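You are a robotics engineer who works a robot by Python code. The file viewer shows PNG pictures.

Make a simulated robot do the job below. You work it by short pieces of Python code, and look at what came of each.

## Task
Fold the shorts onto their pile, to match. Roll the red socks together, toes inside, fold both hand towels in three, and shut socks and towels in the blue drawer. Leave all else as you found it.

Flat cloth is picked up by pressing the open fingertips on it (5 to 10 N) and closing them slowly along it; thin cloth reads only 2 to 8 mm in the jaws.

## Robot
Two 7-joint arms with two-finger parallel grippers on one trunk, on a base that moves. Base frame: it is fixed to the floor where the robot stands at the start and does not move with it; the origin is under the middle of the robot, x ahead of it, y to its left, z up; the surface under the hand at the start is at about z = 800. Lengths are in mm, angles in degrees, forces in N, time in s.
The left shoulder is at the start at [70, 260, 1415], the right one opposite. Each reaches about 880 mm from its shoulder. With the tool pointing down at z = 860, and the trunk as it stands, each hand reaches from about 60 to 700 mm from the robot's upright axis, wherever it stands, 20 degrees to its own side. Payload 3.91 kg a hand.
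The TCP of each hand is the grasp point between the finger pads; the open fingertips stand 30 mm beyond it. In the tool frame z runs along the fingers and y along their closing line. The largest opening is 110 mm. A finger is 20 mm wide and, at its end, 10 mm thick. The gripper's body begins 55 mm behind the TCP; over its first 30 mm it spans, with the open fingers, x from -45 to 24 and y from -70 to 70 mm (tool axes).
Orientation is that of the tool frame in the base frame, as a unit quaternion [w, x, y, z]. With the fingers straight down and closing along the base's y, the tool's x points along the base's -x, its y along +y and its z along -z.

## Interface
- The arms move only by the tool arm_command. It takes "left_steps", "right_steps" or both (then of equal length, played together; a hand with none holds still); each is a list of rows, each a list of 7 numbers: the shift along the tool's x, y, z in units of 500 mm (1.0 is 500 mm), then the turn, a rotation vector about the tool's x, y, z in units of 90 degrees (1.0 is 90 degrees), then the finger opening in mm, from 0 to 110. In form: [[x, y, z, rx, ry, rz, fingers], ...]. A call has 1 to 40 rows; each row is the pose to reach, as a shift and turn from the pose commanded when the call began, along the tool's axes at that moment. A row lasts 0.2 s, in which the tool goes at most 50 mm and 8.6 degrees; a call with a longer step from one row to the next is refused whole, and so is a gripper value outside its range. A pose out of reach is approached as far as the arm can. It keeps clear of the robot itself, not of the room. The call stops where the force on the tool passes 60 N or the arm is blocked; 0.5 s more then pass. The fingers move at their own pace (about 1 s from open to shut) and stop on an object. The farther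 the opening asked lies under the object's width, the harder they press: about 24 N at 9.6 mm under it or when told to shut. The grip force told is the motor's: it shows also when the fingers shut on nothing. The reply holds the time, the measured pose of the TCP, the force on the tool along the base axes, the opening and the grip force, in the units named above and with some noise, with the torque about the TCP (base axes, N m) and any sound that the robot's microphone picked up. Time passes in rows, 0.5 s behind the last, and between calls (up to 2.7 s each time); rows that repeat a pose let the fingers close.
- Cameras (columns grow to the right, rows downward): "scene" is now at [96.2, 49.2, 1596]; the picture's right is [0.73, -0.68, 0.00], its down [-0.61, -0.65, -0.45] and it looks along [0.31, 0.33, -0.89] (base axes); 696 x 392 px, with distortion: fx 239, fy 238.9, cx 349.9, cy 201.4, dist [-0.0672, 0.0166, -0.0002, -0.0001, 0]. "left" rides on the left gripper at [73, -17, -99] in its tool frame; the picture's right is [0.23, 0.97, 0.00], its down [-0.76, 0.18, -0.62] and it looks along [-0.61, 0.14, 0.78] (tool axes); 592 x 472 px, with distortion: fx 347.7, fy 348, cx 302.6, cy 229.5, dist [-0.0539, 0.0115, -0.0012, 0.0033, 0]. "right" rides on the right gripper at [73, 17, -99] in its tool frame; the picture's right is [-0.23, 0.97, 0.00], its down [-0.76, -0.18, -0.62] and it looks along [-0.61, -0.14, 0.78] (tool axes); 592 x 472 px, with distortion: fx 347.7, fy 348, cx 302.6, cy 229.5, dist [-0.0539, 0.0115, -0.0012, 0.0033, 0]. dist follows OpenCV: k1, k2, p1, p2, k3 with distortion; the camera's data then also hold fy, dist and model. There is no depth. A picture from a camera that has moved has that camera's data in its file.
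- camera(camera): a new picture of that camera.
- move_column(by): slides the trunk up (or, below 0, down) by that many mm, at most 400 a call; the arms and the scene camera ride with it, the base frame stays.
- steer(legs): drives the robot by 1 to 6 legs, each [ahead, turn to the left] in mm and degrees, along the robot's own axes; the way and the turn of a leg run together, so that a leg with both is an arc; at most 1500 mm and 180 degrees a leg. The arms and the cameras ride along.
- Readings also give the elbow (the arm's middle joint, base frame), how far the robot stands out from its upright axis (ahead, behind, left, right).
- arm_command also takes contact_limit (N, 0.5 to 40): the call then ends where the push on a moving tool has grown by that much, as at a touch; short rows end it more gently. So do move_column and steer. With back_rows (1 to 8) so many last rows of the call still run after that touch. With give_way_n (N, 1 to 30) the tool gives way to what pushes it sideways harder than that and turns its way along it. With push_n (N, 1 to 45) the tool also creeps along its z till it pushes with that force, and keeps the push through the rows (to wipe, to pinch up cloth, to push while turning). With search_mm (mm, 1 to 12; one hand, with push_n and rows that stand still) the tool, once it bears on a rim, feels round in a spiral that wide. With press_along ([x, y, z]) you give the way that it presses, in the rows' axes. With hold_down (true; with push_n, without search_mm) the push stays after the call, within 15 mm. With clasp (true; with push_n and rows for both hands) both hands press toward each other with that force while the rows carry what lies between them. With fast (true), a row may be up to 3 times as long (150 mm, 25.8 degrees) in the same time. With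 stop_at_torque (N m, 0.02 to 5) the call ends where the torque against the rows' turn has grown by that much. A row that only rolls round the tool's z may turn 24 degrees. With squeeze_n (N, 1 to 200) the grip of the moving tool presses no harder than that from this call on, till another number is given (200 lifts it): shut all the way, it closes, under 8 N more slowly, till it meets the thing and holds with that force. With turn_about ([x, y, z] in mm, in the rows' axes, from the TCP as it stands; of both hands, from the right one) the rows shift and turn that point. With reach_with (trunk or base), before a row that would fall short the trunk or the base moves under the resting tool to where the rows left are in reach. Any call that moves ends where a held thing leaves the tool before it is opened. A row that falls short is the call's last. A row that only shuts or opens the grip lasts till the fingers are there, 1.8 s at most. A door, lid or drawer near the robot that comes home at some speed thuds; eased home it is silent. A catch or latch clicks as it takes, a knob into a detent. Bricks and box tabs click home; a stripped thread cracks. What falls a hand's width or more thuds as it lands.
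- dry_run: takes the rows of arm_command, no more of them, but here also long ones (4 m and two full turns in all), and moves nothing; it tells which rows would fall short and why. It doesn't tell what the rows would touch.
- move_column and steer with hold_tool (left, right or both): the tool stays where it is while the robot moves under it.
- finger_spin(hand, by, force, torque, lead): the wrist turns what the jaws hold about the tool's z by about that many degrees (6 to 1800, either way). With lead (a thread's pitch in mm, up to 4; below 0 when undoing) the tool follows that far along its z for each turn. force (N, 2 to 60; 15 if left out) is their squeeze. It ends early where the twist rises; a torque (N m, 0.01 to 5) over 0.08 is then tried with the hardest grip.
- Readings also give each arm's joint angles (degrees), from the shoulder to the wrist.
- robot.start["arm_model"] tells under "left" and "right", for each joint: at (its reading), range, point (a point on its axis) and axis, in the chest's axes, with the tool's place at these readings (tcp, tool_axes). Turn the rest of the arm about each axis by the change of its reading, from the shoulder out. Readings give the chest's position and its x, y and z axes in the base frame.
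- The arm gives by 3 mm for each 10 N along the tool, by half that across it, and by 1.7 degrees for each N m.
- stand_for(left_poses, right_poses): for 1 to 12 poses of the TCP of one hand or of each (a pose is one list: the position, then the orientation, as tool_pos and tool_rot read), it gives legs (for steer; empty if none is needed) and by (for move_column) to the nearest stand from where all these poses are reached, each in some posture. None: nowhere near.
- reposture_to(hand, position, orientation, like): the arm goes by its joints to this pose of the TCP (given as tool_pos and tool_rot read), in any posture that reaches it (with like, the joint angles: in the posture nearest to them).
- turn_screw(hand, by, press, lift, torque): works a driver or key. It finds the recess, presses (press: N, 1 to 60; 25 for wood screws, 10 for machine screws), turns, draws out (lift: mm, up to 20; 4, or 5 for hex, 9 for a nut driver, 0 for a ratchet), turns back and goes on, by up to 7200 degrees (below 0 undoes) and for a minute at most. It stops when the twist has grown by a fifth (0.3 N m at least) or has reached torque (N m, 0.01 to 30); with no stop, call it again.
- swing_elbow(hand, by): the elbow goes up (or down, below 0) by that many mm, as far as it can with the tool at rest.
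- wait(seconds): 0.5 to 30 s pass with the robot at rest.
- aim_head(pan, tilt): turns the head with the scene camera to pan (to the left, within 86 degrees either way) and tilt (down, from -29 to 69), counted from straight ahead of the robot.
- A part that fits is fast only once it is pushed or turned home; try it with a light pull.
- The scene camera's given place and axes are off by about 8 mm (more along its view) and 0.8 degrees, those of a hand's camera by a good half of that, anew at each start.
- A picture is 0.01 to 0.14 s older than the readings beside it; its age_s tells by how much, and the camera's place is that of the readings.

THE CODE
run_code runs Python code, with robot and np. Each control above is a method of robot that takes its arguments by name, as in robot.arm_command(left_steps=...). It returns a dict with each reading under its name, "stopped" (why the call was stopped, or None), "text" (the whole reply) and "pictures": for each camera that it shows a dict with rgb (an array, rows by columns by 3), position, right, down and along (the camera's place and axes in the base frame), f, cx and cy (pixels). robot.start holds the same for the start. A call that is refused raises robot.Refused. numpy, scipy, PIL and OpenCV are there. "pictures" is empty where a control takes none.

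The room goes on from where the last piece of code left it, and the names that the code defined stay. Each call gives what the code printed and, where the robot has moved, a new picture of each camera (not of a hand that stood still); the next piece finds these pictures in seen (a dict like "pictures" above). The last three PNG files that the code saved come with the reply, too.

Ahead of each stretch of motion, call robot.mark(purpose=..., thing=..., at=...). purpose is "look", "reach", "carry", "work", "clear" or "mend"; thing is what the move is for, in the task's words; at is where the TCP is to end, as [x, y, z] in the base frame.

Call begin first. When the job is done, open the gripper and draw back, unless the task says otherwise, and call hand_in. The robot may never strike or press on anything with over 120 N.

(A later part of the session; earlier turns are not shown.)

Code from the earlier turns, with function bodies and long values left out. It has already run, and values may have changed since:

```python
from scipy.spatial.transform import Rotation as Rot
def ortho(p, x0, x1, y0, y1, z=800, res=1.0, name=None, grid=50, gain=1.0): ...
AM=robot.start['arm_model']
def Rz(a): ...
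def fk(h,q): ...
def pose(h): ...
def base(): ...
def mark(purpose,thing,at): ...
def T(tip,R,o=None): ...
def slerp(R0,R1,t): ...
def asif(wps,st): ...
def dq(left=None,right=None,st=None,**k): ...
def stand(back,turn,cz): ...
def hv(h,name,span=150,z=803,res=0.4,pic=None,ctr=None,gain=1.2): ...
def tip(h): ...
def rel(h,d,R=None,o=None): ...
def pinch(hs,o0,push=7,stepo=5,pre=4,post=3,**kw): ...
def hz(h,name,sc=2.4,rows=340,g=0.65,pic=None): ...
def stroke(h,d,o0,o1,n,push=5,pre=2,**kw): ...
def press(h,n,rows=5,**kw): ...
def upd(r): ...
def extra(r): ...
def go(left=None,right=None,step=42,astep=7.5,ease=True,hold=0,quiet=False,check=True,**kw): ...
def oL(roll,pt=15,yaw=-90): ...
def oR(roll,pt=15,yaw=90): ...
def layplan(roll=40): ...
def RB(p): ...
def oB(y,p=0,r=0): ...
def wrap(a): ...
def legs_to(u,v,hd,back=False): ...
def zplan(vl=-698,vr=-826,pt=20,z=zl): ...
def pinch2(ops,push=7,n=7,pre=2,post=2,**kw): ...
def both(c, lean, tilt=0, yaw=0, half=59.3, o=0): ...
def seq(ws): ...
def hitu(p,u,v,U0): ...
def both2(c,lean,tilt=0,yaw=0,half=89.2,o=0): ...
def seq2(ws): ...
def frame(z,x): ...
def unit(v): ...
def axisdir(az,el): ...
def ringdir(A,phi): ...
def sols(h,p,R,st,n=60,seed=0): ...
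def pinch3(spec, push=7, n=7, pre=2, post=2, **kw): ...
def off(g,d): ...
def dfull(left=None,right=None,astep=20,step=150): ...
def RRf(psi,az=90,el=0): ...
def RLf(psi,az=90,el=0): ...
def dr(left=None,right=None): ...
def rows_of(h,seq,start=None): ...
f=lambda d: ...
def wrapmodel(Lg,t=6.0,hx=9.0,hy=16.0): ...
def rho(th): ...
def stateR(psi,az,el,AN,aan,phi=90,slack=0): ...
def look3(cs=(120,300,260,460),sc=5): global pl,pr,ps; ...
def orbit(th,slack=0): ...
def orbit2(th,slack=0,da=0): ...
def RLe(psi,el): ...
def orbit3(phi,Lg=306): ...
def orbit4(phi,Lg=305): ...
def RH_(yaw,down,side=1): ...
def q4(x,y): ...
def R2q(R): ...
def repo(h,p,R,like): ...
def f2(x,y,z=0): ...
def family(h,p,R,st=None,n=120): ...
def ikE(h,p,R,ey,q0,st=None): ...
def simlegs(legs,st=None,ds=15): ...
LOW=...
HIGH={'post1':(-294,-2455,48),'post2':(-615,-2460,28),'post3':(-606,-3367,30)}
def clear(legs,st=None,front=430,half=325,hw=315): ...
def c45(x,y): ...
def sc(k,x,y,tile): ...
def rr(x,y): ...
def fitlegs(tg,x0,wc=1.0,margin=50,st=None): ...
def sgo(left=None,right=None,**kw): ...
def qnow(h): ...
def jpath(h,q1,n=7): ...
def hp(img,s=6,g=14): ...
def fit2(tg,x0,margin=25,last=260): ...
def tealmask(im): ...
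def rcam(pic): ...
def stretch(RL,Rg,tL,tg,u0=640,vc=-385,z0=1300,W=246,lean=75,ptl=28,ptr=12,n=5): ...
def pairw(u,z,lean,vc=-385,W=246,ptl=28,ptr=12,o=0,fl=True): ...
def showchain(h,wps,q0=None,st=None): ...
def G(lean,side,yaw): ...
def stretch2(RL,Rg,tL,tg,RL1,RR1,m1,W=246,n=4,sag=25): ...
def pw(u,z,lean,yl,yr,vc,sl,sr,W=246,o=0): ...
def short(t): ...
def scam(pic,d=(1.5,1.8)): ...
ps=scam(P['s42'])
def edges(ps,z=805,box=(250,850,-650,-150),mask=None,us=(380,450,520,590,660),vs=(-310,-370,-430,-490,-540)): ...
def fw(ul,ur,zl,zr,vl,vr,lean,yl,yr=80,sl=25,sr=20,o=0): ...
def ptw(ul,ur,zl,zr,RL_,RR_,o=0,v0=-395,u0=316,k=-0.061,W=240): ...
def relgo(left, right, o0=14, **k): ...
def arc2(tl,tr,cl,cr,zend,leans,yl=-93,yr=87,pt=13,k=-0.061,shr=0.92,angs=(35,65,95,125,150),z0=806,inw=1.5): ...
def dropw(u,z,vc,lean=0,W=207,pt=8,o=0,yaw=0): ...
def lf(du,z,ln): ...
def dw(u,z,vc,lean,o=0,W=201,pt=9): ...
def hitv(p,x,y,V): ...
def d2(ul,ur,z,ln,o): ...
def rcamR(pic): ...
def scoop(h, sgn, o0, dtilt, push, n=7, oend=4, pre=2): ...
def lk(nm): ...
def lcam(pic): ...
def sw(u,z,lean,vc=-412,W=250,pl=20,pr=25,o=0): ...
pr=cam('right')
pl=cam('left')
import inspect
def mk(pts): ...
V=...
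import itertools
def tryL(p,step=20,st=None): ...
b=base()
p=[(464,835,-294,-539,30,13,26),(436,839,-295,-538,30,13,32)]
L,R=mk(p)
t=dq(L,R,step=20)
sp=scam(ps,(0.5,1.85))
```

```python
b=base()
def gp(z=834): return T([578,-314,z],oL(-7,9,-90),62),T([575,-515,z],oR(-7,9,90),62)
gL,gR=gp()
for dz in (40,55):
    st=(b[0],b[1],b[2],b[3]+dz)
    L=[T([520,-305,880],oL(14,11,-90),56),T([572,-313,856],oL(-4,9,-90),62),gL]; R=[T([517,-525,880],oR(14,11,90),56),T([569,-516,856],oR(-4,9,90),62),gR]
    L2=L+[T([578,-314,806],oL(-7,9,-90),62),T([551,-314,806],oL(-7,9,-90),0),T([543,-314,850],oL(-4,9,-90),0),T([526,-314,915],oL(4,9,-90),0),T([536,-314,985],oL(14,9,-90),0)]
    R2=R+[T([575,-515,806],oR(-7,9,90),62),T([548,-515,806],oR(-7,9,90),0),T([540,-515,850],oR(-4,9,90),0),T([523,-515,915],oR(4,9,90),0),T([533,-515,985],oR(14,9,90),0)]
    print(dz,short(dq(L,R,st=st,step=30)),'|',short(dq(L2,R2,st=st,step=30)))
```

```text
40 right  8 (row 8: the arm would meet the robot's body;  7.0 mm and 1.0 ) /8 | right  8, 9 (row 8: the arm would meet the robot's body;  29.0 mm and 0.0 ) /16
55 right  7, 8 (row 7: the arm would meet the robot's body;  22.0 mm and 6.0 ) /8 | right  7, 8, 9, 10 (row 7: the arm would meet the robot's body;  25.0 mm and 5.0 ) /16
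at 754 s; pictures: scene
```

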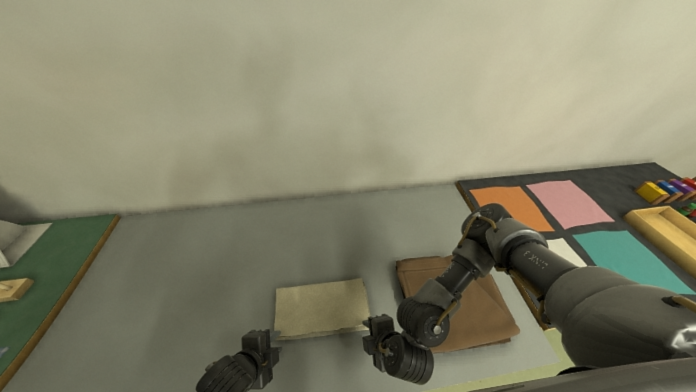

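```python
b=base()
def appr(lean=-7,pt=9,u1=520,l1=14,z1=880):
    L=[T([u1,-305,z1],oL(l1,11,-90),56),T([572,-313,856],oL(lean+3,pt,-90),62),T([578,-314,834],oL(lean,pt,-90),62),T([578,-314,806],oL(lean,pt,-90),62)]
    R=[T([u1-3,-525,z1],oR(l1,11,90),56),T([569,-516,856],oR(lean+3,pt,90),62),T([575,-515,834],oR(lean,pt,90),62),T([575,-515,806],oR(lean,pt,90),62)]
    return L,R
for dz in (0,20,40,55):
    st=(b[0],b[1],b[2],b[3]+dz)
    for lean,pt in ((-7,9),(-7,13),(-3,9)):
        L,R=appr(lean,pt)
        print(dz,lean,pt,'both:',short(dq(L,R,st=st,step=30)),'| R only:',short(dq(None,R,st=st,step=30)))
```

```text
0 -7 9 both: right  9 (row 9: the arm would meet the robot's body;  4.0 mm and 0.0 ) /9 | R only: right  9 (row 9: the arm would meet the robot's body;  4.0 mm and 0.0 ) /9
0 -7 13 both: right  9 (row 9: the arm would meet the robot's body;  13.0 mm and 0.0 ) /9 | R only: right  9 (row 9: the arm would meet the robot's body;  13.0 mm and 0.0 ) /9
0 -3 9 both: OK /9 | R only: OK /9
20 -7 9 both: right  8, 9 (row 8: the arm would meet the robot's body;  9.0 mm and 1.0 ) /9 | R only: right  8, 9 (row 8: the arm would meet the robot's body;  9.0 mm and 1.0 ) /9
20 -7 13 both: right  8, 9 (row 8: the arm would meet the robot's body;  9.0 mm and 1.0 ) /9 | R only: right  8, 9 (row 8: the arm would meet the robot's body;  9.0 mm and 1.0 ) /9
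20 -3 9 both: right  8, 9 (row 8: the arm would meet the robot's body;  9.0 mm and 0.0 ) /9 | R only: right  8, 9 (row 8: the arm would meet the robot's body;  9.0 mm and 0.0 ) /9
40 -7 9 both: right  8, 9 (row 8: the arm would meet the robot's body;  27.0 mm and 2.0 ) /9 | R only: right  8, 9 (row 8: the arm would meet the robot's body;  27.0 mm and 2.0 ) /9
40 -7 13 both: right  8, 9 (row 8: the arm would meet the robot's body;  27.0 mm and 2.0 ) /9 | R only: right  8, 9 (row 8: the arm would meet the robot's body;  27.0 mm and 2.0 ) /9
40 -3 9 both: right  8, 9 (row 8: the arm would meet the robot's body;  26.0 mm and 1.0 ) /9 | R only: right  8, 9 (row 8: the arm would meet the robot's body;  26.0 mm and 1.0 ) /9
55 -7 9 both: right  7, 8, 9 (row 7: the arm would meet the robot's body;  23.0 mm and 6.0 ) /9 | R only: right  7, 8, 9 (row 7: the arm would meet the robot's body;  23.0 mm and 6.0 ) /9
55 -7 13 both: right  7, 8, 9 (row 7: the arm would meet the robot's body;  23.0 mm and 6.0 ) /9 | R only: right  7, 8, 9 (row 7: the arm would meet the robot's body;  23.0 mm and 6.0 ) /9
55 -3 9 both: right  7, 8, 9 (row 7: the arm would meet the robot's body;  25.0 mm and 5.0 ) /9 | R only: right  7, 8, 9 (row 7: the arm would meet the robot's body;  25.0 mm and 5.0 ) /9
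at 754 s; pictures: scene
```

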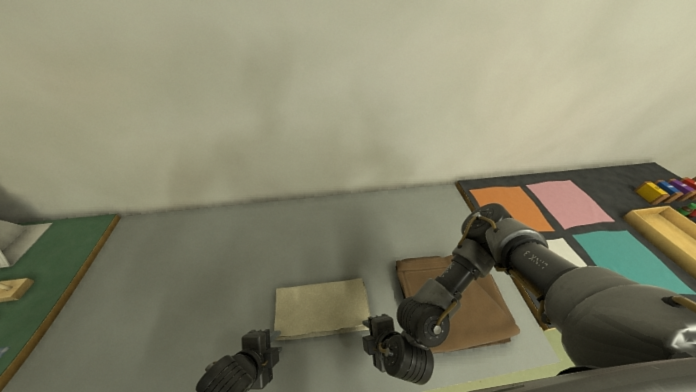

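```python
def full(lean=-7,pt=9,u1=520,l1=14,z1=880,zb=810,vr=-525):
    L=[T([440,-296,862],oL(28,13,-90),44),T([u1,-305,z1],oL(l1,11,-90),56),T([572,-313,856],oL(lean+3,pt,-90),62),T([578,-314,834],oL(lean,pt,-90),62),T([578,-314,zb],oL(lean,pt,-90),62)]
    R=[T([437,-536,862],oR(28,13,90),44),T([u1-3,vr,z1],oR(l1,11,90),56),T([569,-516,856],oR(lean+3,pt,90),62),T([575,-515,834],oR(lean,pt,90),62),T([575,-515,zb],oR(lean,pt,90),62)]
    return L,R
for step in (30,20):
  for lean,pt,z1 in ((-7,9,880),(-7,6,880),(-6,9,870),(-5,9,870),(-7,9,865)):
    L,R=full(lean,pt,z1=z1,zb=804)
    print(step,lean,pt,z1,short(dq(L,R,step=step)),'|',short(dq(L[1:],R[1:],step=step)))
```

```text
30 -7 9 880 left  2, 3, 4, 5, 6 (row 2: the arm can't take that pose from this posture;  17.0 mm and 3.0 ) | right  10 (row 10: the arm would meet the robot's body;  7.0 mm and 0.0 ) /10 | right  9 (row 9: the arm would meet the robot's body;  6.0 mm and 0.0 ) /9
30 -7 6 880 left  2, 3, 4, 5, 6 (row 2: the arm can't take that pose from this posture;  17.0 mm and 3.0 ) /10 | OK /9
30 -6 9 870 left  2, 3, 4, 5, 6 (row 2: the arm can't take that pose from this posture;  20.0 mm and 4.0 ) | right  9 (row 9: the arm would meet the robot's body;  6.0 mm and 0.0 ) /9 | OK /9
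30 -5 9 870 left  2, 3, 4, 5, 6 (row 2: the arm can't take that pose from this posture;  18.0 mm and 4.0 ) /9 | OK /9
30 -7 9 865 left  2, 3, 4, 5, 6 (row 2: the arm can't take that pose from this posture;  16.0 mm and 4.0 ) | right  10 (row 10: the arm would meet the robot's body;  4.0 mm and 0.0 ) /10 | right  9 (row 9: the arm would meet the robot's body;  5.0 mm and 0.0 ) /9
20 -7 9 880 left  3, 4 (row 3: the arm can't take that pose from this posture;  18.0 mm and 3.0 ) | right  13 (row 13: the arm would meet the robot's body;  10.0 mm and 0.0 ) /13 | right  13 (row 13: the arm would meet the robot's body;  6.0 mm and 0.0 ) /13
20 -7 6 880 left  3, 4 (row 3: the arm can't take that pose from this posture;  18.0 mm and 3.0 ) /13 | OK /13
20 -6 9 870 left  3, 4 (row 3: the arm can't take that pose from this posture;  18.0 mm and 3.0 ) | right  13 (row 13: the arm would meet the robot's body;  10.0 mm and 0.0 ) /13 | right  12 (row 12: the arm would meet the robot's body;  10.0 mm and 0.0 ) /12
20 -5 9 870 left  3, 4 (row 3: the arm can't take that pose from this posture;  18.0 mm and 3.0 ) /13 | OK /12
20 -7 9 865 left  3, 4 (row 3: the arm can't take that pose from this posture;  16.0 mm and 3.0 ) | right  13 (row 13: the arm would meet the robot's body;  10.0 mm and 0.0 ) /13 | right  12 (row 12: the arm would meet the robot's body;  7.0 mm and 0.0 ) /12
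at 754 s; pictures: scene
```

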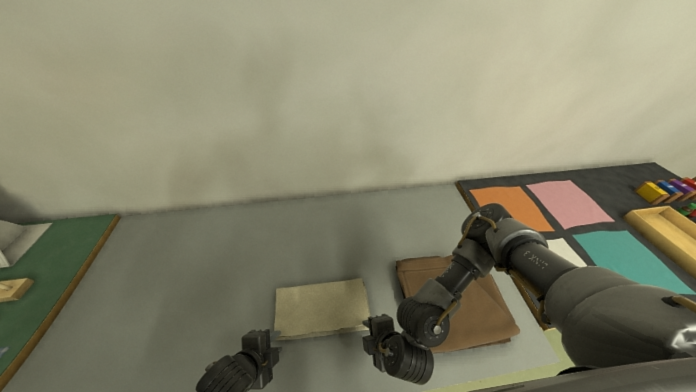

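```python
PT=6
L,R=full(-7,PT,z1=880,zb=804); L=L[1:]; R=R[1:]
def lift(ul,ur,pts): return [T([ul+du,-314,z],oL(ln,pt,-90),0) for du,z,ln,pt in pts],[T([ur+du,-515,z],oR(ln,pt,90),0) for du,z,ln,pt in pts]
for pts in ([(0,806,-7,PT),(-8,850,-4,7),(-25,915,4,9),(-15,985,14,9)],[(0,806,-7,PT),(-8,850,-4,7),(-25,915,4,9),(-20,945,10,9)]):
    l2,r2=lift(551,548,pts)
    print(short(dq(L+l2,R+r2,step=22)))
print(clear([[-190,0],[-305,-60],[0,92]]))
print(LOW,HIGH)
```

```text
left  2 (row 2: the arm can't take that pose from this posture;  7.0 mm and 1.0 ) | right  17, 18, 19, 20, 21 (row 17: the arm would meet the robot's body;  14.0 mm and 2.0 ) /21
left  2 (row 2: the arm can't take that pose from this posture;  7.0 mm and 1.0 ) | right  18, 19, 20 (row 18: joint 6 at its end ;  18.0 mm and 2.0 ) /20
({'foot1': 981, 'foot3': 1253, 'seat': 908, 'footB': 768, 'footB2': 609, 'box': 3231, 'batt': 2949, 'bench': 2611, 'blackleg': 378, 'blackleg2': 1419, 'drawerR': 21, 'drawerL': 401, 'handle': 174, 'greenleg': 581, 'wstool': 1243, 'greenleg2': 1541, 'wstool2': 988, 'post1': 1509, 'post2': 1588, 'post3': 2473}, array([-314., -311.,   32.]))
{'foot1': (-718, -1584, 10), 'foot3': (-1055, -1715, 15), 'seat': (-925, -1560, 160), 'footB': (-810, -1289, 10), 'footB2': (-887, -1024, 10), 'box': (-1850, -3545, 20), 'batt': (-2080, -3100, 40), 'bench': (-2330, -2470, 50), 'blackleg': (400, -1090, 30), 'blackleg2': (401, -2166, 30), 'drawerR': (-54, -140, 10), 'drawerL': (-54, 330, 10), 'handle': (-90, 96, 10), 'greenleg': (224, 428, 30), 'wstool': (-1680, -1020, 15), 'greenleg2': (224, 1460, 30), 'wstool2': (-1650, 300, 200)} {'post1': (-294, -2455, 48), 'post2': (-615, -2460, 28), 'post3': (-606, -3367, 30)}
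at 754 s; pictures: scene
```

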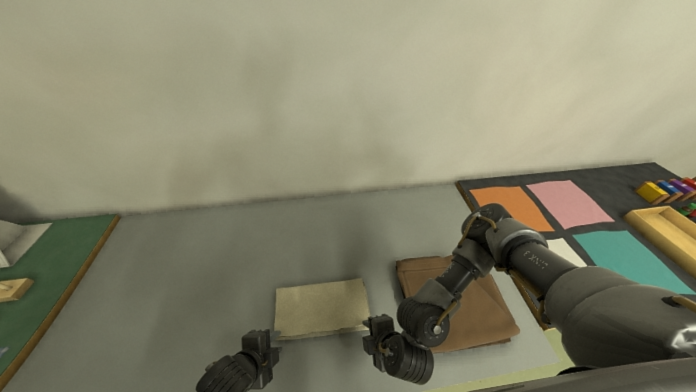

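```python
t=dq(L[:-1],R[:-1],step=30); print(short(t))
if not t.startswith('OK'):
    t=dq(L[:-1],R[:-1],step=20); print(short(t)); stp=20
else: stp=30
assert t.startswith('OK')
mark('reach','cream hand towel',L[-1][0])
go(L[:-1],R[:-1],step=stp)
print(tip('left'),tip('right'))
look3((220,392,230,430),5)
hv('left','b.png',span=110,z=815,res=0.3); hv('right','c.png',span=110,z=815,res=0.3)
```

```text
OK /8
left [ 581.9 -311.2  864.1] ypr [-88.9   6.1  -7.1] open 61.4 grip 0.0 F [0.4 0.2 0.3] elb [ 529.  -80. 1207.] q [ 67.  22. -99.  88. -68. -12.  64.]
right [ 578.5 -518.2  862.9] ypr [89.7  5.7  6.8] open 61.3 grip 0.1 F [0.1 0.4 0.1] elb [ 321. -650. 1002.] q [  15.   -8.  -27.   88.   24. -110.  -85.]
base (np.float64(127.4), np.float64(-458.3), -0.2, 1354.8) t 757.5
left joints allow a turn about the tool's z of: [250.0, -110.0]
right joints allow a turn about the tool's z of: [40.0, 0.0]
[ 578.2 -314.4  834.5] [ 575.  -515.3  833.3]
at 758 s; pictures: scene, right, left, a.png, b.png, c.png
```

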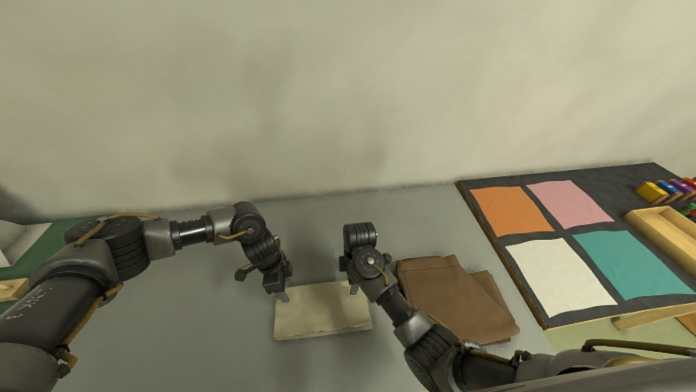

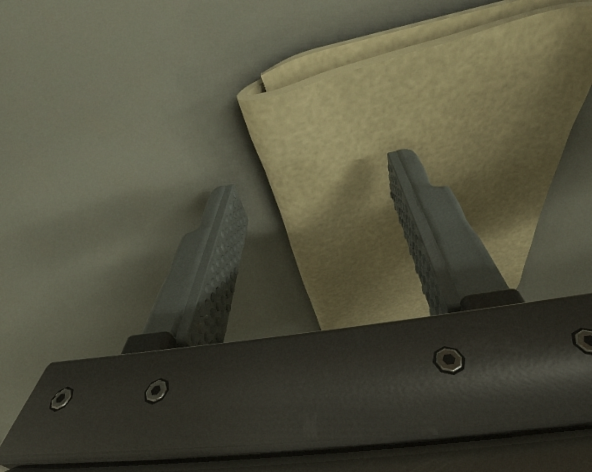

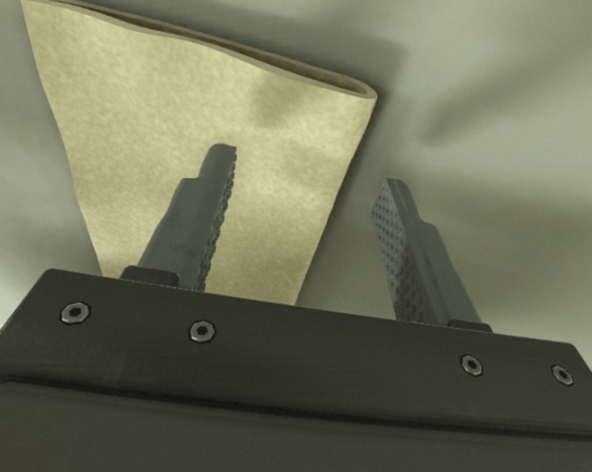

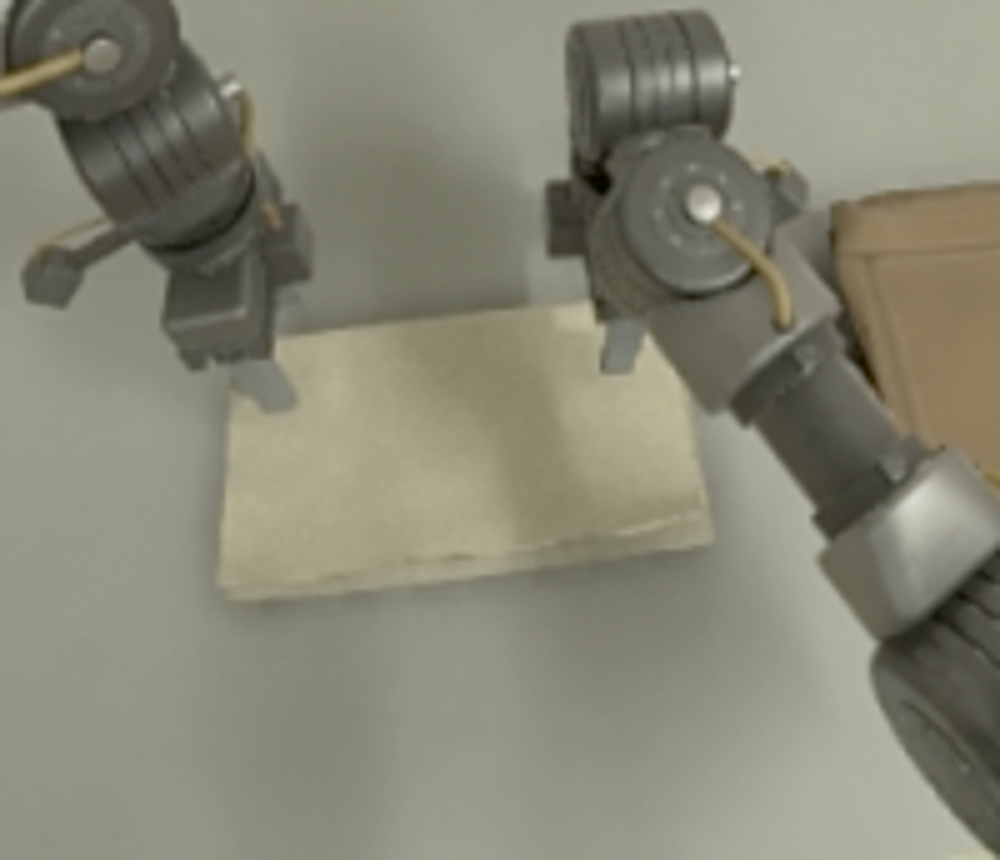

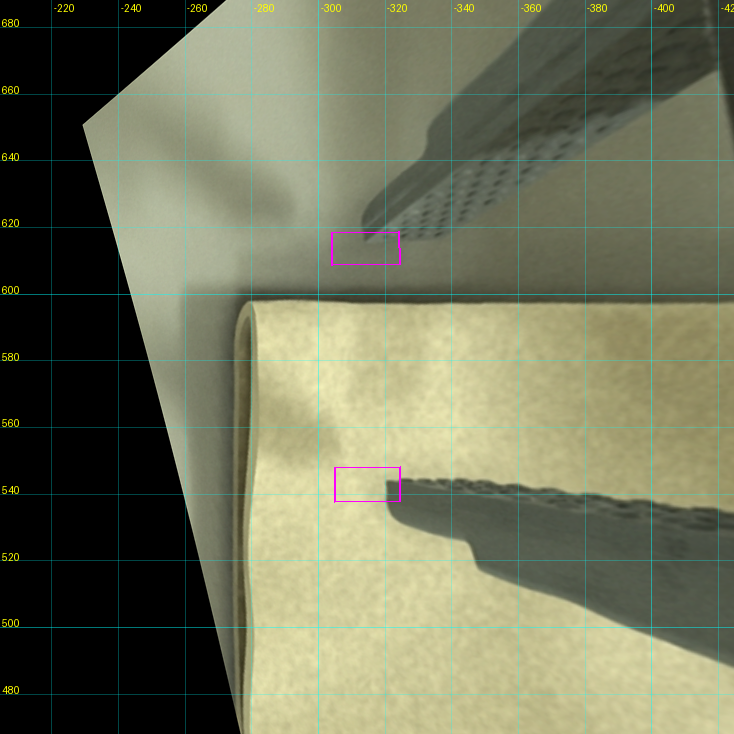

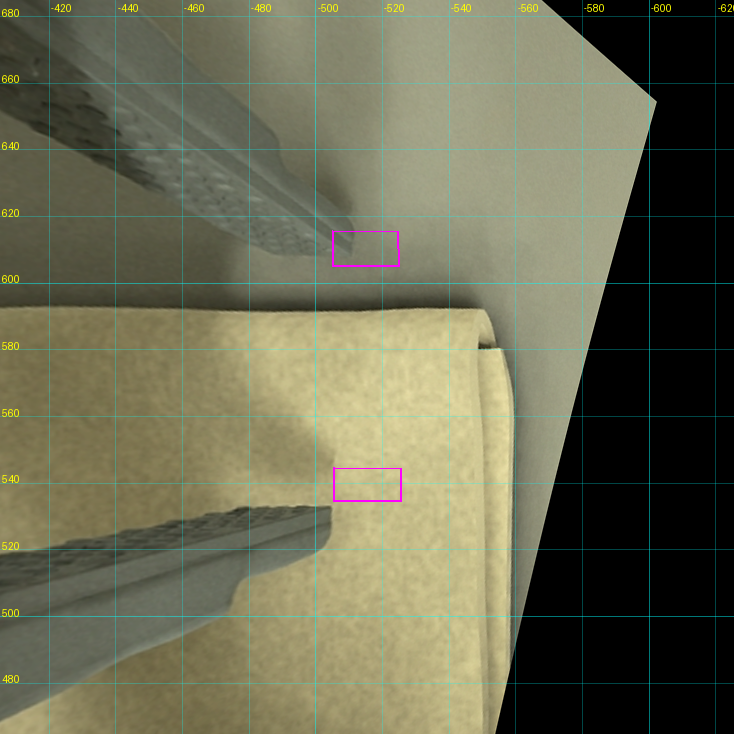

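```python
b=base()
def whole(liftpts,ch1=1410,stand=(-306,-290,30.4),ch2=1188,zc=990,step=45,astep=8,upto=None,arm=None):
    L=[T([578,-314,806],oL(-7,PT,-90),62),T([551,-314,806],oL(-7,PT,-90),0)]; R=[T([575,-515,806],oR(-7,PT,90),62),T([548,-515,806],oR(-7,PT,90),0)]
    for du,z,ln,pt,ch in liftpts:
        l,r=lift(551,548,[(du,z,ln,pt)]); st=(b[0],b[1],b[2],ch); L+=asif(l,st); R+=asif(r,st)
    if upto!='lift':
        l,r=dw(16,zc,105,8); st=(*stand,ch1); L+=asif([l],st); R+=asif([r],st)
        if upto!='over':
            st=(*stand,ch2)
            for u,z,ln in ((-2,744,-2),(12,715,-6),(46,685,-8),(90,654,-9),(118,668,-9),(110,723,-5),(80,808,5)):
                l,r=dw(u,z,105,ln); L+=asif([l],st); R+=asif([r],st)
    return short(dq(L if arm!='right' else None,R if arm!='left' else None,step=step,astep=astep))
opts={
'a':[(-8,850,-3,7,1355),(-25,885,8,9,1355),(-15,985,14,9,1410)],
'b':[(-8,850,0,7,1355),(-25,890,15,9,1355),(-20,985,35,9,1410)],
'c':[(-8,850,0,7,1355),(-25,890,15,9,1355),(-50,985,35,9,1410)],
'd':[(-8,850,0,7,1355),(-25,890,20,9,1355),(-50,985,40,12,1410)],
}
for k,p in opts.items():
    print(k,'lift:',whole(p,upto='lift',step=25),'\n  over:',whole(p,upto='over',step=30),'\n  all:',whole(p))
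```

```text
a lift: OK /9 
  over: right  9, 10, 11, 12, 13, 14 (row 9: the arm would meet the robot's body;  8.0 mm and 2.0 ) /14 
  all: left  15 (row 15: joint 3 at its end ;  7.0 mm and 0.0 ) | right  7, 8, 9, 10, 11, 12, 13, 14, 15, 16, 18, 19 (row 7: the arm would meet the robot's body;  5.0 mm and 1.0 ) /19
b lift: OK /10 
  over: right  10, 11, 12, 13, 14, 15, 16 (row 10: the arm would meet the robot's body;  4.0 mm and 2.0 ) /16 
  all: left  18 (row 18: joint 3 at its end ;  8.0 mm and 0.0 ) | right  9, 10, 11, 12, 13, 14, 15, 16, 17, 18, 19, 20, 21, 22 (row 9: the arm would meet the robot's body;  5.0 mm and 2.0 ) /22
c lift: left  9, 10 (row 9: joint 5 at its end ;  5.0 mm and 2.0 ) /10 
  over: left  10, 11 (row 10: joint 5 at its end ;  14.0 mm and 6.0 ) | right  10, 11, 12, 13, 14, 15, 16, 17 (row 10: the arm would meet the robot's body;  6.0 mm and 3.0 ) /17 
  all: left  7, 18 (row 7: joint 5 at its end ;  6.0 mm and 2.0 ) | right  9, 10, 11, 12, 13, 14, 15, 16, 17, 18, 19, 20, 21, 22 (row 9: the arm would meet the robot's body;  18.0 mm and 4.0 ) /22
d lift: left  10, 11 (row 10: joint 5 at its end ;  12.0 mm and 5.0 ) /11 
  over: left  9, 10, 11, 12, 13, 14 (row 9: joint 5 at its end ;  14.0 mm and 7.0 ) | right  12, 13, 14, 15, 16, 17, 18 (row 12: the arm would meet the robot's body;  17.0 mm and 6.0 ) /18 
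  all: left  7, 8, 19 (row 7: joint 5 at its end ;  6.0 mm and 2.0 ) | right  11, 12, 13, 14, 15, 16, 17, 18, 19, 20, 21, 22, 23 (row 11: the arm would meet the robot's body;  31.0 mm and 6.0 ) /23
at 758 s; pictures: scene
```

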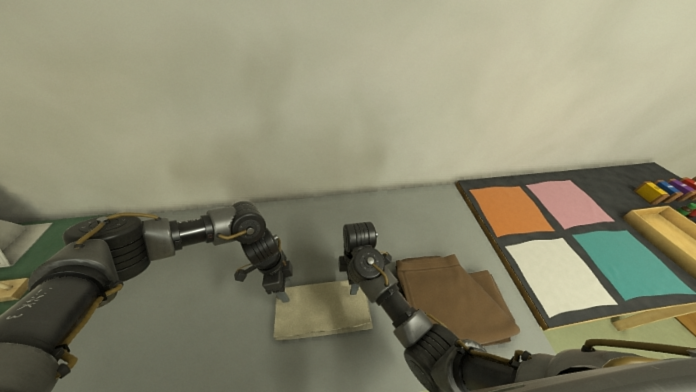

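```python
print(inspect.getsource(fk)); 
def manifold(h,p,R,q0,st=None,n=40,dth=4,sgn=1):
    st=st or base(); Rc=Rz(st[2]); c=np.array([st[0],st[1],st[3]])
    pc=Rc.T@(np.array(p,float)-c); Rr_=Rc.T@R
    def e(q):
        t,Rt,pts,_=fk(h,q); return np.r_[t-pc,300*Rot.from_matrix(Rr_@Rt.T).as_rotvec()]
    q=np.array(q0,float); out=[]; prev=None
    for i in range(n):
        for _ in range(6):
            e0=e(q); J=np.array([(e(q+1e-3*np.eye(7)[k])-e0)/1e-3 for k in range(7)]).T
            q=q-np.linalg.pinv(J)@e0
        t,Rt,pts,_=fk(h,q); out.append((q.copy(),Rc@pts[3]+c))
        nv=np.linalg.svd(J)[2][-1]
        if prev is None:
            z1=fk(h,q+nv)[2][3][2]; nv=nv*np.sign(z1-pts[3][2])*sgn
        elif nv@prev<0: nv=-nv
        prev=nv; q=q+nv*dth
    return out
for q,el in manifold('right',*pose('right'),qnow('right'),n=26,dth=12): print(q.round(),el.round())
print()
for q,el in manifold('left',*pose('left'),qnow('left'),n=24,dth=12,sgn=-1): print(q.round(),el.round())
```

```text
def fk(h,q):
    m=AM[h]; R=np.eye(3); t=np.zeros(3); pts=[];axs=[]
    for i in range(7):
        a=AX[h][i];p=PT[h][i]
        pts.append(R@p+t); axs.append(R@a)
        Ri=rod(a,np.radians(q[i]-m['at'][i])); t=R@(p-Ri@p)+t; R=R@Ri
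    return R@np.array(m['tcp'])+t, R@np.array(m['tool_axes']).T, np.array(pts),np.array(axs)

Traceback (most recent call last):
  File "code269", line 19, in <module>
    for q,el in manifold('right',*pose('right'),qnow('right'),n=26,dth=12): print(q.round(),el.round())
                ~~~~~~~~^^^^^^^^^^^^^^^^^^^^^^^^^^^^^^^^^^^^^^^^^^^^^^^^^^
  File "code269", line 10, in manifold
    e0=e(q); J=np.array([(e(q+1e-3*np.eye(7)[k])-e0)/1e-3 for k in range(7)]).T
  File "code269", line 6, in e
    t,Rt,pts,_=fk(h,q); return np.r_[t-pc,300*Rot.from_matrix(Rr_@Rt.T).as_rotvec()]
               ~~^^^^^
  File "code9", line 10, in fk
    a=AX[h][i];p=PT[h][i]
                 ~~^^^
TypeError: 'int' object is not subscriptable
at 758 s; pictures: none, as the robot has not moved
```

```python
PT={h:np.array(AM[h]['point'],float) for h in ('left','right')}
PTG=6
src=inspect.getsource(whole).replace('PT,','PTG,'); exec(src)
print(fk('right',qnow('right'))[0], Rz(base()[2]).T@(pose('right')[0]-np.array([base()[0],base()[1],base()[3]])))
for q,el in manifold('right',*pose('right'),qnow('right'),n=26,dth=12): print(q.round(),el.round())
print()
for q,el in manifold('left',*pose('left'),qnow('left'),n=24,dth=12,sgn=-1): print(q.round(),el.round())
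```

```text
[ 449.6  -62.2 -491.9] [ 451.3  -58.4 -491.9]
[  15.   -8.  -27.   88.   24. -110.  -85.] [ 321. -651. 1003.]
[  17.   -7.  -31.   87.   34. -111.  -91.] [ 329. -658. 1004.]
[  18.   -6.  -36.   85.   43. -112.  -96.] [ 338. -664. 1007.]
[  20.   -5.  -40.   84.   53. -113. -102.] [ 349. -669. 1011.]
[  22.   -4.  -44.   82.   62. -115. -107.] [ 360. -673. 1015.]
[  25.   -3.  -49.   80.   71. -117. -113.] [ 373. -677. 1021.]
[  27.   -2.  -53.   78.   79. -120. -117.] [ 386. -681. 1028.]
[  30.   -1.  -59.   75.   87. -124. -122.] [ 400. -685. 1036.]
[  33.   -0.  -65.   72.   95. -128. -125.] [ 415. -689. 1046.]
[  37.    0.  -71.   69.  102. -134. -127.] [ 430. -693. 1057.]
[  40.    1.  -78.   67.  108. -140. -128.] [ 444. -695. 1068.]
[  43.    1.  -86.   64.  113. -147. -128.] [ 457. -696. 1080.]
[  46.    1.  -93.   61.  118. -153. -128.] [ 470. -695. 1092.]
[  50.    0. -101.   59.  122. -160. -126.] [ 481. -692. 1105.]
[  52.   -0. -108.   56.  127. -167. -125.] [ 490. -688. 1116.]
[  55.   -2. -116.   54.  131. -174. -122.] [ 498. -681. 1127.]
[  57.   -3. -124.   51.  135. -181. -119.] [ 504. -673. 1137.]
[  59.   -5. -131.   48.  140. -187. -116.] [ 508. -663. 1145.]
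[  60.   -7. -138.   45.  144. -193. -112.] [ 510. -652. 1151.]
[  61.   -9. -145.   41.  148. -200. -108.] [ 510. -642. 1155.]
[  62.  -11. -152.   38.  153. -205. -103.] [ 508. -631. 1157.]
[  62.  -14. -159.   34.  158. -211.  -98.] [ 505. -620. 1157.]
[  61.  -15. -165.   30.  163. -216.  -92.] [ 501. -611. 1155.]
[  60.  -17. -171.   25.  168. -221.  -86.] [ 495. -603. 1150.]
[  59.  -19. -176.   19.  172. -226.  -81.] [ 487. -598. 1143.]
[  58.  -19. -178.   16.  173. -228.  -80.] [ 483. -597. 1138.]

[ 67.  23. -99.  88. -68. -12.  63.] [ 528.  -81. 1208.]
[ 62.  23. -91.  86. -74. -15.  61.] [ 517.  -79. 1187.]
[ 58.  23. -83.  85. -79. -19.  58.] [ 506.  -80. 1167.]
[ 54.  22. -74.  84. -85. -24.  56.] [ 495.  -84. 1147.]
[ 50.  21. -66.  82. -90. -28.  54.] [ 483.  -90. 1129.]
[ 46.  19. -58.  81. -95. -33.  52.] [ 473. -100. 1112.]
[  42.   17.  -50.   79. -101.  -39.   51.] [ 463. -112. 1096.]
[  40.   14.  -42.   77. -106.  -44.   50.] [ 454. -127. 1083.]
[  37.   11.  -35.   75. -112.  -50.   50.] [ 446. -144. 1073.]
[  36.    8.  -27.   72. -118.  -56.   51.] [ 441. -162. 1065.]
[  35.    5.  -21.   70. -125.  -62.   52.] [ 438. -180. 1061.]
[  35.    1.  -15.   67. -132.  -67.   55.] [ 438. -198. 1060.]
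[  35.   -1.  -10.   63. -139.  -72.   60.] [ 439. -214. 1062.]
[  36.   -4.   -6.   60. -147.  -76.   66.] [ 443. -227. 1066.]
[  36.   -6.   -4.   57. -155.  -79.   73.] [ 447. -239. 1071.]
[  37.   -7.   -2.   54. -163.  -81.   80.] [ 450. -249. 1075.]
[  38.   -9.   -2.   53. -171.  -83.   89.] [ 452. -257. 1079.]
[  38.  -10.   -1.   52. -179.  -83.   98.] [ 452. -266. 1081.]
[  38.  -11.   -1.   52. -187.  -83.  106.] [ 450. -274. 1081.]
[  37.  -13.   -1.   54. -195.  -82.  115.] [ 446. -282. 1080.]
[  36.  -14.    0.   56. -203.  -80.  123.] [ 441. -291. 1078.]
[  35.  -16.    2.   59. -211.  -77.  130.] [ 434. -302. 1076.]
[  34.  -18.    5.   63. -219.  -73.  136.] [ 427. -314. 1075.]
[  34.  -21.    9.   66. -226.  -68.  141.] [ 421. -329. 1076.]
at 758 s; pictures: none, as the robot has not moved
```

```python
for stand in ((-358,105,0),(-365,60,5),(-360,0,12),(-350,-60,18),(-340,-130,24)):
    for ch2 in (1188,1230):
        print(stand,ch2,'all:',whole(opts['a'],stand=stand,ch2=ch2,step=30))
```

```text
(-358, 105, 0) 1188 all: right  9, 10, 11, 12, 13, 18, 19, 20, 21, 22 (row 9: joint 6 at its end ;  19.0 mm and 2.0 ) /22
(-358, 105, 0) 1230 all: right  9, 10, 11, 16, 21, 22, 23 (row 9: joint 6 at its end ;  19.0 mm and 2.0 ) /23
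(-365, 60, 5) 1188 all: right  9, 10, 11, 12, 15, 17, 18, 19, 20, 21 (row 9: joint 6 at its end ;  20.0 mm and 6.0 ) /21
(-365, 60, 5) 1230 all: right  9, 10, 15, 16, 21, 22 (row 9: joint 6 at its end ;  21.0 mm and 6.0 ) /22
(-360, 0, 12) 1188 all: right  9, 10, 11, 12, 17, 18, 19, 20, 21 (row 9: joint 6 at its end ;  18.0 mm and 6.0 ) /21
(-360, 0, 12) 1230 all: right  9, 15, 16, 21, 22 (row 9: joint 6 at its end ;  17.0 mm and 6.0 ) /22
(-350, -60, 18) 1188 all: right  9, 10, 11, 12, 15, 19, 20, 21, 22 (row 9: the arm would meet the robot's body;  13.0 mm and 5.0 ) /22
(-350, -60, 18) 1230 all: right  9, 10, 11, 16, 17, 22, 23 (row 9: the arm would meet the robot's body;  15.0 mm and 6.0 ) /23
(-340, -130, 24) 1188 all: right  9, 10, 11, 12, 16, 20, 21, 22, 23 (row 9: the arm would meet the robot's body;  10.0 mm and 4.0 ) /23
(-340, -130, 24) 1230 all: right  9, 10, 11, 12, 13, 16, 17, 18, 19, 23, 24 (row 9: the arm would meet the robot's body;  11.0 mm and 5.0 ) /24
at 758 s; pictures: scene
```

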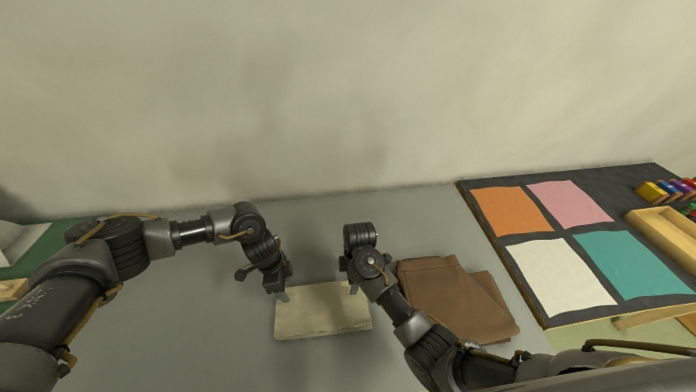

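```python
b=base()
def track(h,wps,q0,st):
    Rc=Rz(st[2]); c=np.array([st[0],st[1],st[3]]); q=np.array(q0,float)
    for w in wps:
        pc=Rc.T@(np.array(w[0],float)-c); Rr_=Rc.T@w[1]
        def e(q):
            t,Rt,pts,_=fk(h,q); return np.r_[t-pc,300*Rot.from_matrix(Rr_@Rt.T).as_rotvec()]
        for _ in range(60):
            e0=e(q); J=np.array([(e(q+1e-3*np.eye(7)[k])-e0)/1e-3 for k in range(7)]).T
            d=-J.T@np.linalg.solve(J@J.T+0.3*np.eye(6),e0); q=q+d*min(1,3/np.abs(d).max())
    return q
for ln in (24,30,35):
    st=(b[0],b[1],b[2],1410)
    l,r=lift(551,548,[(-8,905,0,7),(-25,945,ln/2,9),(-20,985,ln,9)])
    q=track('right',r,qnow('right'),st); print('lean',ln)
    for q_,el in manifold('right',r[-1][0],r[-1][1],q,st=st,n=16,dth=14)[::1]: print(q_.round(),el.round())
```

```text
lean 24
[  12.   14.  -55.  126.   17. -101.  -51.] [ 292. -785. 1049.]
[  17.   16.  -63.  126.   27. -101.  -53.] [ 317. -799. 1059.]
[  22.   18.  -70.  126.   37. -101.  -55.] [ 343. -810. 1072.]
[  27.   19.  -78.  125.   47. -102.  -57.] [ 370. -816. 1086.]
[  33.   20.  -87.  125.   57. -102.  -58.] [ 396. -818. 1103.]
[  38.   19.  -95.  125.   67. -103.  -60.] [ 423. -816. 1121.]
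[  44.   18. -103.  125.   76. -104.  -61.] [ 448. -809. 1140.]
[  50.   16. -111.  124.   86. -105.  -62.] [ 472. -798. 1161.]
[  55.   14. -119.  124.   96. -106.  -63.] [ 495. -783. 1184.]
[  60.   10. -127.  123.  105. -107.  -63.] [ 514. -762. 1207.]
[  65.    6. -135.  123.  115. -109.  -63.] [ 530. -738. 1231.]
[  69.    1. -143.  122.  124. -110.  -63.] [ 542. -709. 1254.]
[  73.   -4. -151.  122.  133. -112.  -61.] [ 549. -676. 1275.]
[  76.  -11. -159.  121.  142. -113.  -60.] [ 549. -640. 1294.]
[  79.  -17. -167.  121.  151. -114.  -57.] [ 543. -602. 1309.]
[  80.  -24. -175.  121.  159. -116.  -55.] [ 531. -565. 1319.]
lean 30
[ 18.  20. -65. 127.  11. -96. -35.] [ 322. -824. 1067.]
[ 23.  22. -73. 127.  21. -96. -37.] [ 347. -833. 1081.]
[ 28.  23. -81. 127.  31. -96. -39.] [ 372. -838. 1095.]
[ 34.  23. -90. 127.  41. -96. -40.] [ 397. -839. 1111.]
[ 39.  22. -98. 127.  50. -97. -42.] [ 422. -835. 1128.]
[  45.   21. -106.  127.   60.  -97.  -44.] [ 446. -827. 1146.]
[  50.   19. -114.  126.   70.  -98.  -45.] [ 470. -815. 1165.]
[  55.   16. -122.  126.   80.  -98.  -47.] [ 491. -799. 1184.]
[  60.   12. -130.  126.   89.  -99.  -48.] [ 510. -777. 1205.]
[  64.    8. -138.  125.   99. -100.  -48.] [ 526. -752. 1225.]
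[  68.    3. -145.  125.  109. -101.  -48.] [ 539. -722. 1246.]
[  72.   -3. -153.  125.  119. -103.  -48.] [ 546. -688. 1265.]
[  74.   -9. -160.  124.  128. -104.  -47.] [ 547. -651. 1282.]
[  77.  -15. -168.  124.  137. -105.  -46.] [ 543. -613. 1296.]
[  78.  -22. -176.  123.  146. -106.  -44.] [ 532. -575. 1306.]
[  78.  -29. -184.  123.  155. -107.  -41.] [ 515. -538. 1311.]
lean 35
[ 28.  25. -78. 128.   3. -93. -14.] [ 370. -852. 1100.]
[ 34.  26. -86. 128.  13. -93. -16.] [ 394. -855. 1116.]
[ 39.  25. -95. 128.  22. -93. -18.] [ 417. -854. 1132.]
[  44.   24. -103.  128.   32.  -93.  -20.] [ 440. -849. 1149.]
[  49.   23. -111.  127.   42.  -94.  -22.] [ 462. -839. 1167.]
[  54.   20. -119.  127.   52.  -94.  -24.] [ 483. -826. 1185.]
[  59.   17. -127.  127.   62.  -94.  -26.] [ 502. -807. 1203.]
[  63.   13. -135.  127.   72.  -95.  -27.] [ 519. -785. 1221.]
[  67.    9. -142.  127.   82.  -96.  -28.] [ 533. -758. 1238.]
[  70.    3. -149.  126.   92.  -97.  -29.] [ 543. -727. 1255.]
[  73.   -2. -156.  126.  102.  -97.  -30.] [ 549. -692. 1271.]
[  75.   -9. -164.  126.  112.  -99.  -30.] [ 549. -655. 1284.]
[  77.  -15. -171.  125.  122. -100.  -29.] [ 544. -617. 1295.]
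[  77.  -22. -179.  125.  131. -101.  -28.] [ 532. -578. 1303.]
[  77.  -29. -187.  125.  140. -102.  -27.] [ 516. -542. 1306.]
[  76.  -35. -196.  124.  149. -103.  -25.] [ 495. -509. 1305.]
at 758 s; pictures: none, as the robot has not moved
```

```python
import time
b=base(); t0=time.time()
res=[]
for du,z,ln,pt in itertools.product((-30,-70),(940,970),(30,38,45),(9,16)):
    p=[(-8,850,0,7,1355),(-22,880,8,9,1355),(du,z,ln,pt,1430)]
    t=whole(p,ch1=1430,zc=950,upto='over',step=25,astep=7,arm='right')
    print(du,z,ln,pt,t[:110])
print(time.time()-t0)
```

```text
-30 940 30 9 right  17 (row 17: the arm would meet the robot's body;  12.0 mm and 2.0 ) /17
-30 940 30 16 right  18 (row 18: the arm would meet the robot's body;  11.0 mm and 2.0 ) /18
-30 940 38 9 right  19 (row 19: the arm would meet the robot's body;  12.0 mm and 2.0 ) /19
-30 940 38 16 right  19 (row 19: the arm would meet the robot's body;  9.0 mm and 2.0 ) /19
-30 940 45 9 right  19, 20 (row 19: the arm would meet the robot's body;  6.0 mm and 1.0 ) /20
-30 940 45 16 right  16, 17, 18, 19, 20, 21 (row 16: the arm would meet the robot's body;  20.0 mm and 6.0 ) /21
-30 970 30 9 right  13, 14, 15, 16, 17 (row 13: the arm would meet the robot's body;  17.0 mm and 3.0 ) /17
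-30 970 30 16 right  15, 16, 17, 18 (row 15: the arm would meet the robot's body;  3.0 mm and 1.0 ) /18
-30 970 38 9 right  16, 18, 19 (row 16: the arm would meet the robot's body;  18.0 mm and 4.0 ) /19
-30 970 38 16 right  18, 19 (row 18: the arm would meet the robot's body;  6.0 mm and 1.0 ) /19
-30 970 45 9 right  18, 19, 20 (row 18: the arm would meet the robot's body;  9.0 mm and 2.0 ) /20
-30 970 45 16 right  20, 21 (row 20: the arm would meet the robot's body;  12.0 mm and 2.0 ) /21
-70 940 30 9 right  15, 17, 18 (row 15: the arm would meet the robot's body;  23.0 mm and 3.0 ) /18
-70 940 30 16 right  16, 17, 18 (row 16: the arm would meet the robot's body;  22.0 mm and 3.0 ) /18
-70 940 38 9 right  19, 20 (row 19: the arm would meet the robot's body;  10.0 mm and 1.0 ) /20
-70 940 38 16 right  14, 15, 16, 17, 18, 19, 20 (row 14: the arm would meet the robot's body;  25.0 mm and 7.0 ) /20
-70 940 45 9 right  20, 21 (row 20: the arm would meet the robot's body;  5.0 mm and 1.0 ) /21
-70 940 45 16 right  10, 20, 21 (row 10: the arm can't take that pose from this posture;  4.0 mm and 2.0 ) /21
-70 970 30 9 right  12, 13, 14, 15, 16, 17, 18 (row 12: the arm would meet the robot's body;  6.0 mm and 2.0 ) /18
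-70 970 30 16 right  14, 15, 16, 17, 18 (row 14: the arm would meet the robot's body;  20.0 mm and 4.0 ) /18
-70 970 38 9 right  15, 16, 17, 18, 19 (row 15: the arm would meet the robot's body;  23.0 mm and 4.0 ) /19
-70 970 38 16 right  10, 19, 20 (row 10: the arm can't take that pose from this posture;  4.0 mm and 2.0 ) /20
-70 970 45 9 right  18, 20, 21 (row 18: the arm would meet the robot's body;  21.0 mm and 4.0 ) /21
-70 970 45 16 right  10, 20, 21 (row 10: the arm can't take that pose from this posture;  4.0 mm and 2.0 ) /21
3.635880947113037
at 758 s; pictures: scene
```

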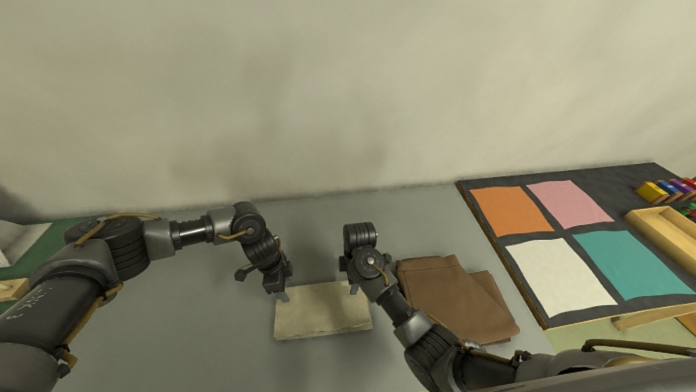

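```python
p,R_=pose('right')
for ey in (330,380,420):
    q1,e,el=ikE('right',p,R_,ey,np.array([60,25,-100,95,-65,-20,60.])); print(q1.round(),round(e,1),el.round())
q1,e,el=ikE('right',p,R_,370,np.array([60,25,-100,95,-65,-20,60.]))
jpath('right',q1,11)
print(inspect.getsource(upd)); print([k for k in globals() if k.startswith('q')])
```

```text
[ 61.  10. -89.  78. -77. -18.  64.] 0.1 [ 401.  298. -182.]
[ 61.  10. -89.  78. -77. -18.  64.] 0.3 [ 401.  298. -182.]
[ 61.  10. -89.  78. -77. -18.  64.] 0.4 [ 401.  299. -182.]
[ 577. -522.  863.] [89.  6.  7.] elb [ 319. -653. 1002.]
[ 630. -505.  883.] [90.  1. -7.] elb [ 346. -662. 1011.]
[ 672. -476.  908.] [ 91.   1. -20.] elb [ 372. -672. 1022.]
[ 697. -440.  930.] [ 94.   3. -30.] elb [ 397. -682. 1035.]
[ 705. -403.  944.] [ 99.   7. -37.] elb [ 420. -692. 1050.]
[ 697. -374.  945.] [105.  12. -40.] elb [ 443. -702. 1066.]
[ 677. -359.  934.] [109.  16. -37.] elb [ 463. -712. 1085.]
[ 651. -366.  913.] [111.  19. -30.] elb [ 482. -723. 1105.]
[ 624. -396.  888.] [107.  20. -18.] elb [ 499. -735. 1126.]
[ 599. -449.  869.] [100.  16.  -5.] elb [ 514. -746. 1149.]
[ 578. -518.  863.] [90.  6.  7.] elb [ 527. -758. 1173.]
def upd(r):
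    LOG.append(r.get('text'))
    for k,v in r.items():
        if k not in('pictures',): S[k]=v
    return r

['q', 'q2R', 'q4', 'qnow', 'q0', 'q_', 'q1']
at 758 s; pictures: none, as the robot has not moved
```

```python
b=base()
LAY=[(-2,744),(12,715),(46,685),(90,654),(104,655),(118,668),(110,723),(80,808)]
def whole2(stand,ch2,leans,lc=16,zc=960,uc=10,ch1=1410,step=30,astep=8,arm=None,liftpts=None,vc=105):
    L=[T([578,-314,806],oL(-7,6,-90),62),T([551,-314,806],oL(-7,6,-90),0)]; R=[T([575,-515,806],oR(-7,6,90),62),T([548,-515,806],oR(-7,6,90),0)]
    for du,z,ln,pt,ch in (liftpts or [(-8,850,-3,7,1355),(-22,885,6,8,1355),(-15,zc,14,9,ch1)]):
        l,r=lift(551,548,[(du,z,ln,pt)]); st=(b[0],b[1],b[2],ch); L+=asif(l,st); R+=asif(r,st)
    l,r=dw(uc,zc,vc,lc); st=(*stand,ch1); L+=asif([l],st); R+=asif([r],st)
    st=(*stand,ch2)
    for (u,z),ln in zip(LAY,leans):
        l,r=dw(u,z,vc,ln); L+=asif([l],st); R+=asif([r],st)
    return short(dq(L if arm!='right' else None,R if arm!='left' else None,step=step,astep=astep))
for su in (-380,-420,-450):
    for ch2 in (1200,1230):
        for leans in ((6,2,-2,-4,-4,-4,2,14),(2,-3,-6,-7,-7,-7,0,12)):
            print(su,ch2,leans[:4],whole2((su,105,0),ch2,leans))
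```

```text
-380 1200 (6, 2, -2, -4) right  21 (row 21: joint 6 at its end ;  6.0 mm and 0.0 ) /21
-380 1200 (2, -3, -6, -7) right  10, 11, 14, 20, 21 (row 10: joint 6 at its end ;  4.0 mm and 3.0 ) /21
-380 1230 (6, 2, -2, -4) right  14, 15 (row 14: the arm would meet the robot's body;  6.0 mm and 0.0 ) /21
-380 1230 (2, -3, -6, -7) right  14, 15 (row 14: the arm would meet the robot's body;  5.0 mm and 0.0 ) /21
-420 1200 (6, 2, -2, -4) OK /21
-420 1200 (2, -3, -6, -7) right  10, 13, 21 (row 10: joint 6 at its end ;  3.0 mm and 3.0 ) /21
-420 1230 (6, 2, -2, -4) right  13, 14, 15, 16 (row 13: the arm would meet the robot's body;  4.0 mm and 0.0 ) /21
-420 1230 (2, -3, -6, -7) right  14, 15, 16 (row 14: the arm would meet the robot's body;  32.0 mm and 1.0 ) /21
-450 1200 (6, 2, -2, -4) right  14, 15 (row 14: the arm would meet the robot's body;  17.0 mm and 1.0 ) /21
-450 1200 (2, -3, -6, -7) right  15 (row 15: the arm would meet the robot's body;  18.0 mm and 0.0 ) /22
-450 1230 (6, 2, -2, -4) right  14, 15, 16, 17 (row 14: the arm would meet the robot's body;  28.0 mm and 1.0 ) /22
-450 1230 (2, -3, -6, -7) right  14, 15, 16, 17 (row 14: the arm would meet the robot's body;  10.0 mm and 0.0 ) /22
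at 758 s; pictures: scene
```

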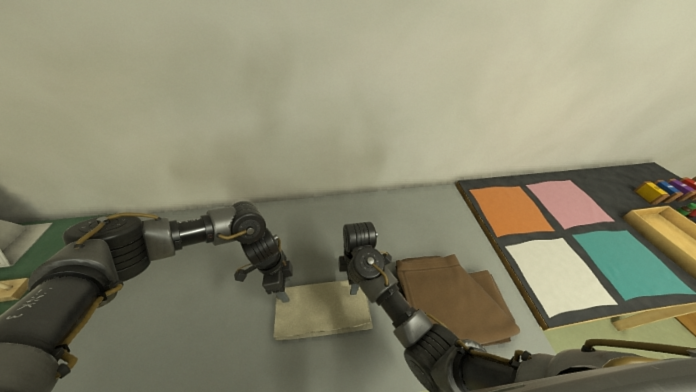

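```python
L=[T([578,-314,806],oL(-7,6,-90),62)]; R=[T([574,-515,805],oR(-7,6,90),62)]
print(short(dq(L,R,step=8,ease=False)))
mark('reach','cream hand towel',L[-1][0])
r=go(L,R,step=8,ease=False,contact_limit=3,check=False)
print(r['stopped'],tip('left'),tip('right'))
```

```text
OK /4
STOPPED: stopped in row 4 (right hand): the force on the tool changed by as much as was asked; the commanded pose now lies on the row's line, as far along as the tool got
left [ 581.7 -310.1  837.3] ypr [-89.5   6.1  -7.2] open 61.4 grip 0.1 F [0.7 0.6 2.4] elb [ 523.  -87. 1192.] q [  64.   21. -100.   83.  -65.  -12.   59.]
right [ 577.8 -518.1  837. ] ypr [89.1  6.3  7.3] open 61.3 grip 0.0 F [0.6 0.2 2.6] elb [ 331. -650. 1006.] q [  17.   -8.  -32.   81.   46. -107. -101.]
base (np.float64(127.5), np.float64(-458.2), -0.2, 1354.8) t 760.1
left joints allow a turn about the tool's z of: [250.0, -120.0]
right joints allow a turn about the tool's z of: [50.0, 0.0]
stopped in row 4 (right hand): the force on the tool changed by as much as was asked; the commanded pose now lies on the row's line, as far along as the tool got
stopped in row 4 (right hand): the force on the tool changed by as much as was asked; the commanded pose now lies on the row's line, as far along as the tool got [ 577.9 -313.3  807.7] [ 574.  -514.8  807.4]
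at 760 s; pictures: scene, right, left
```

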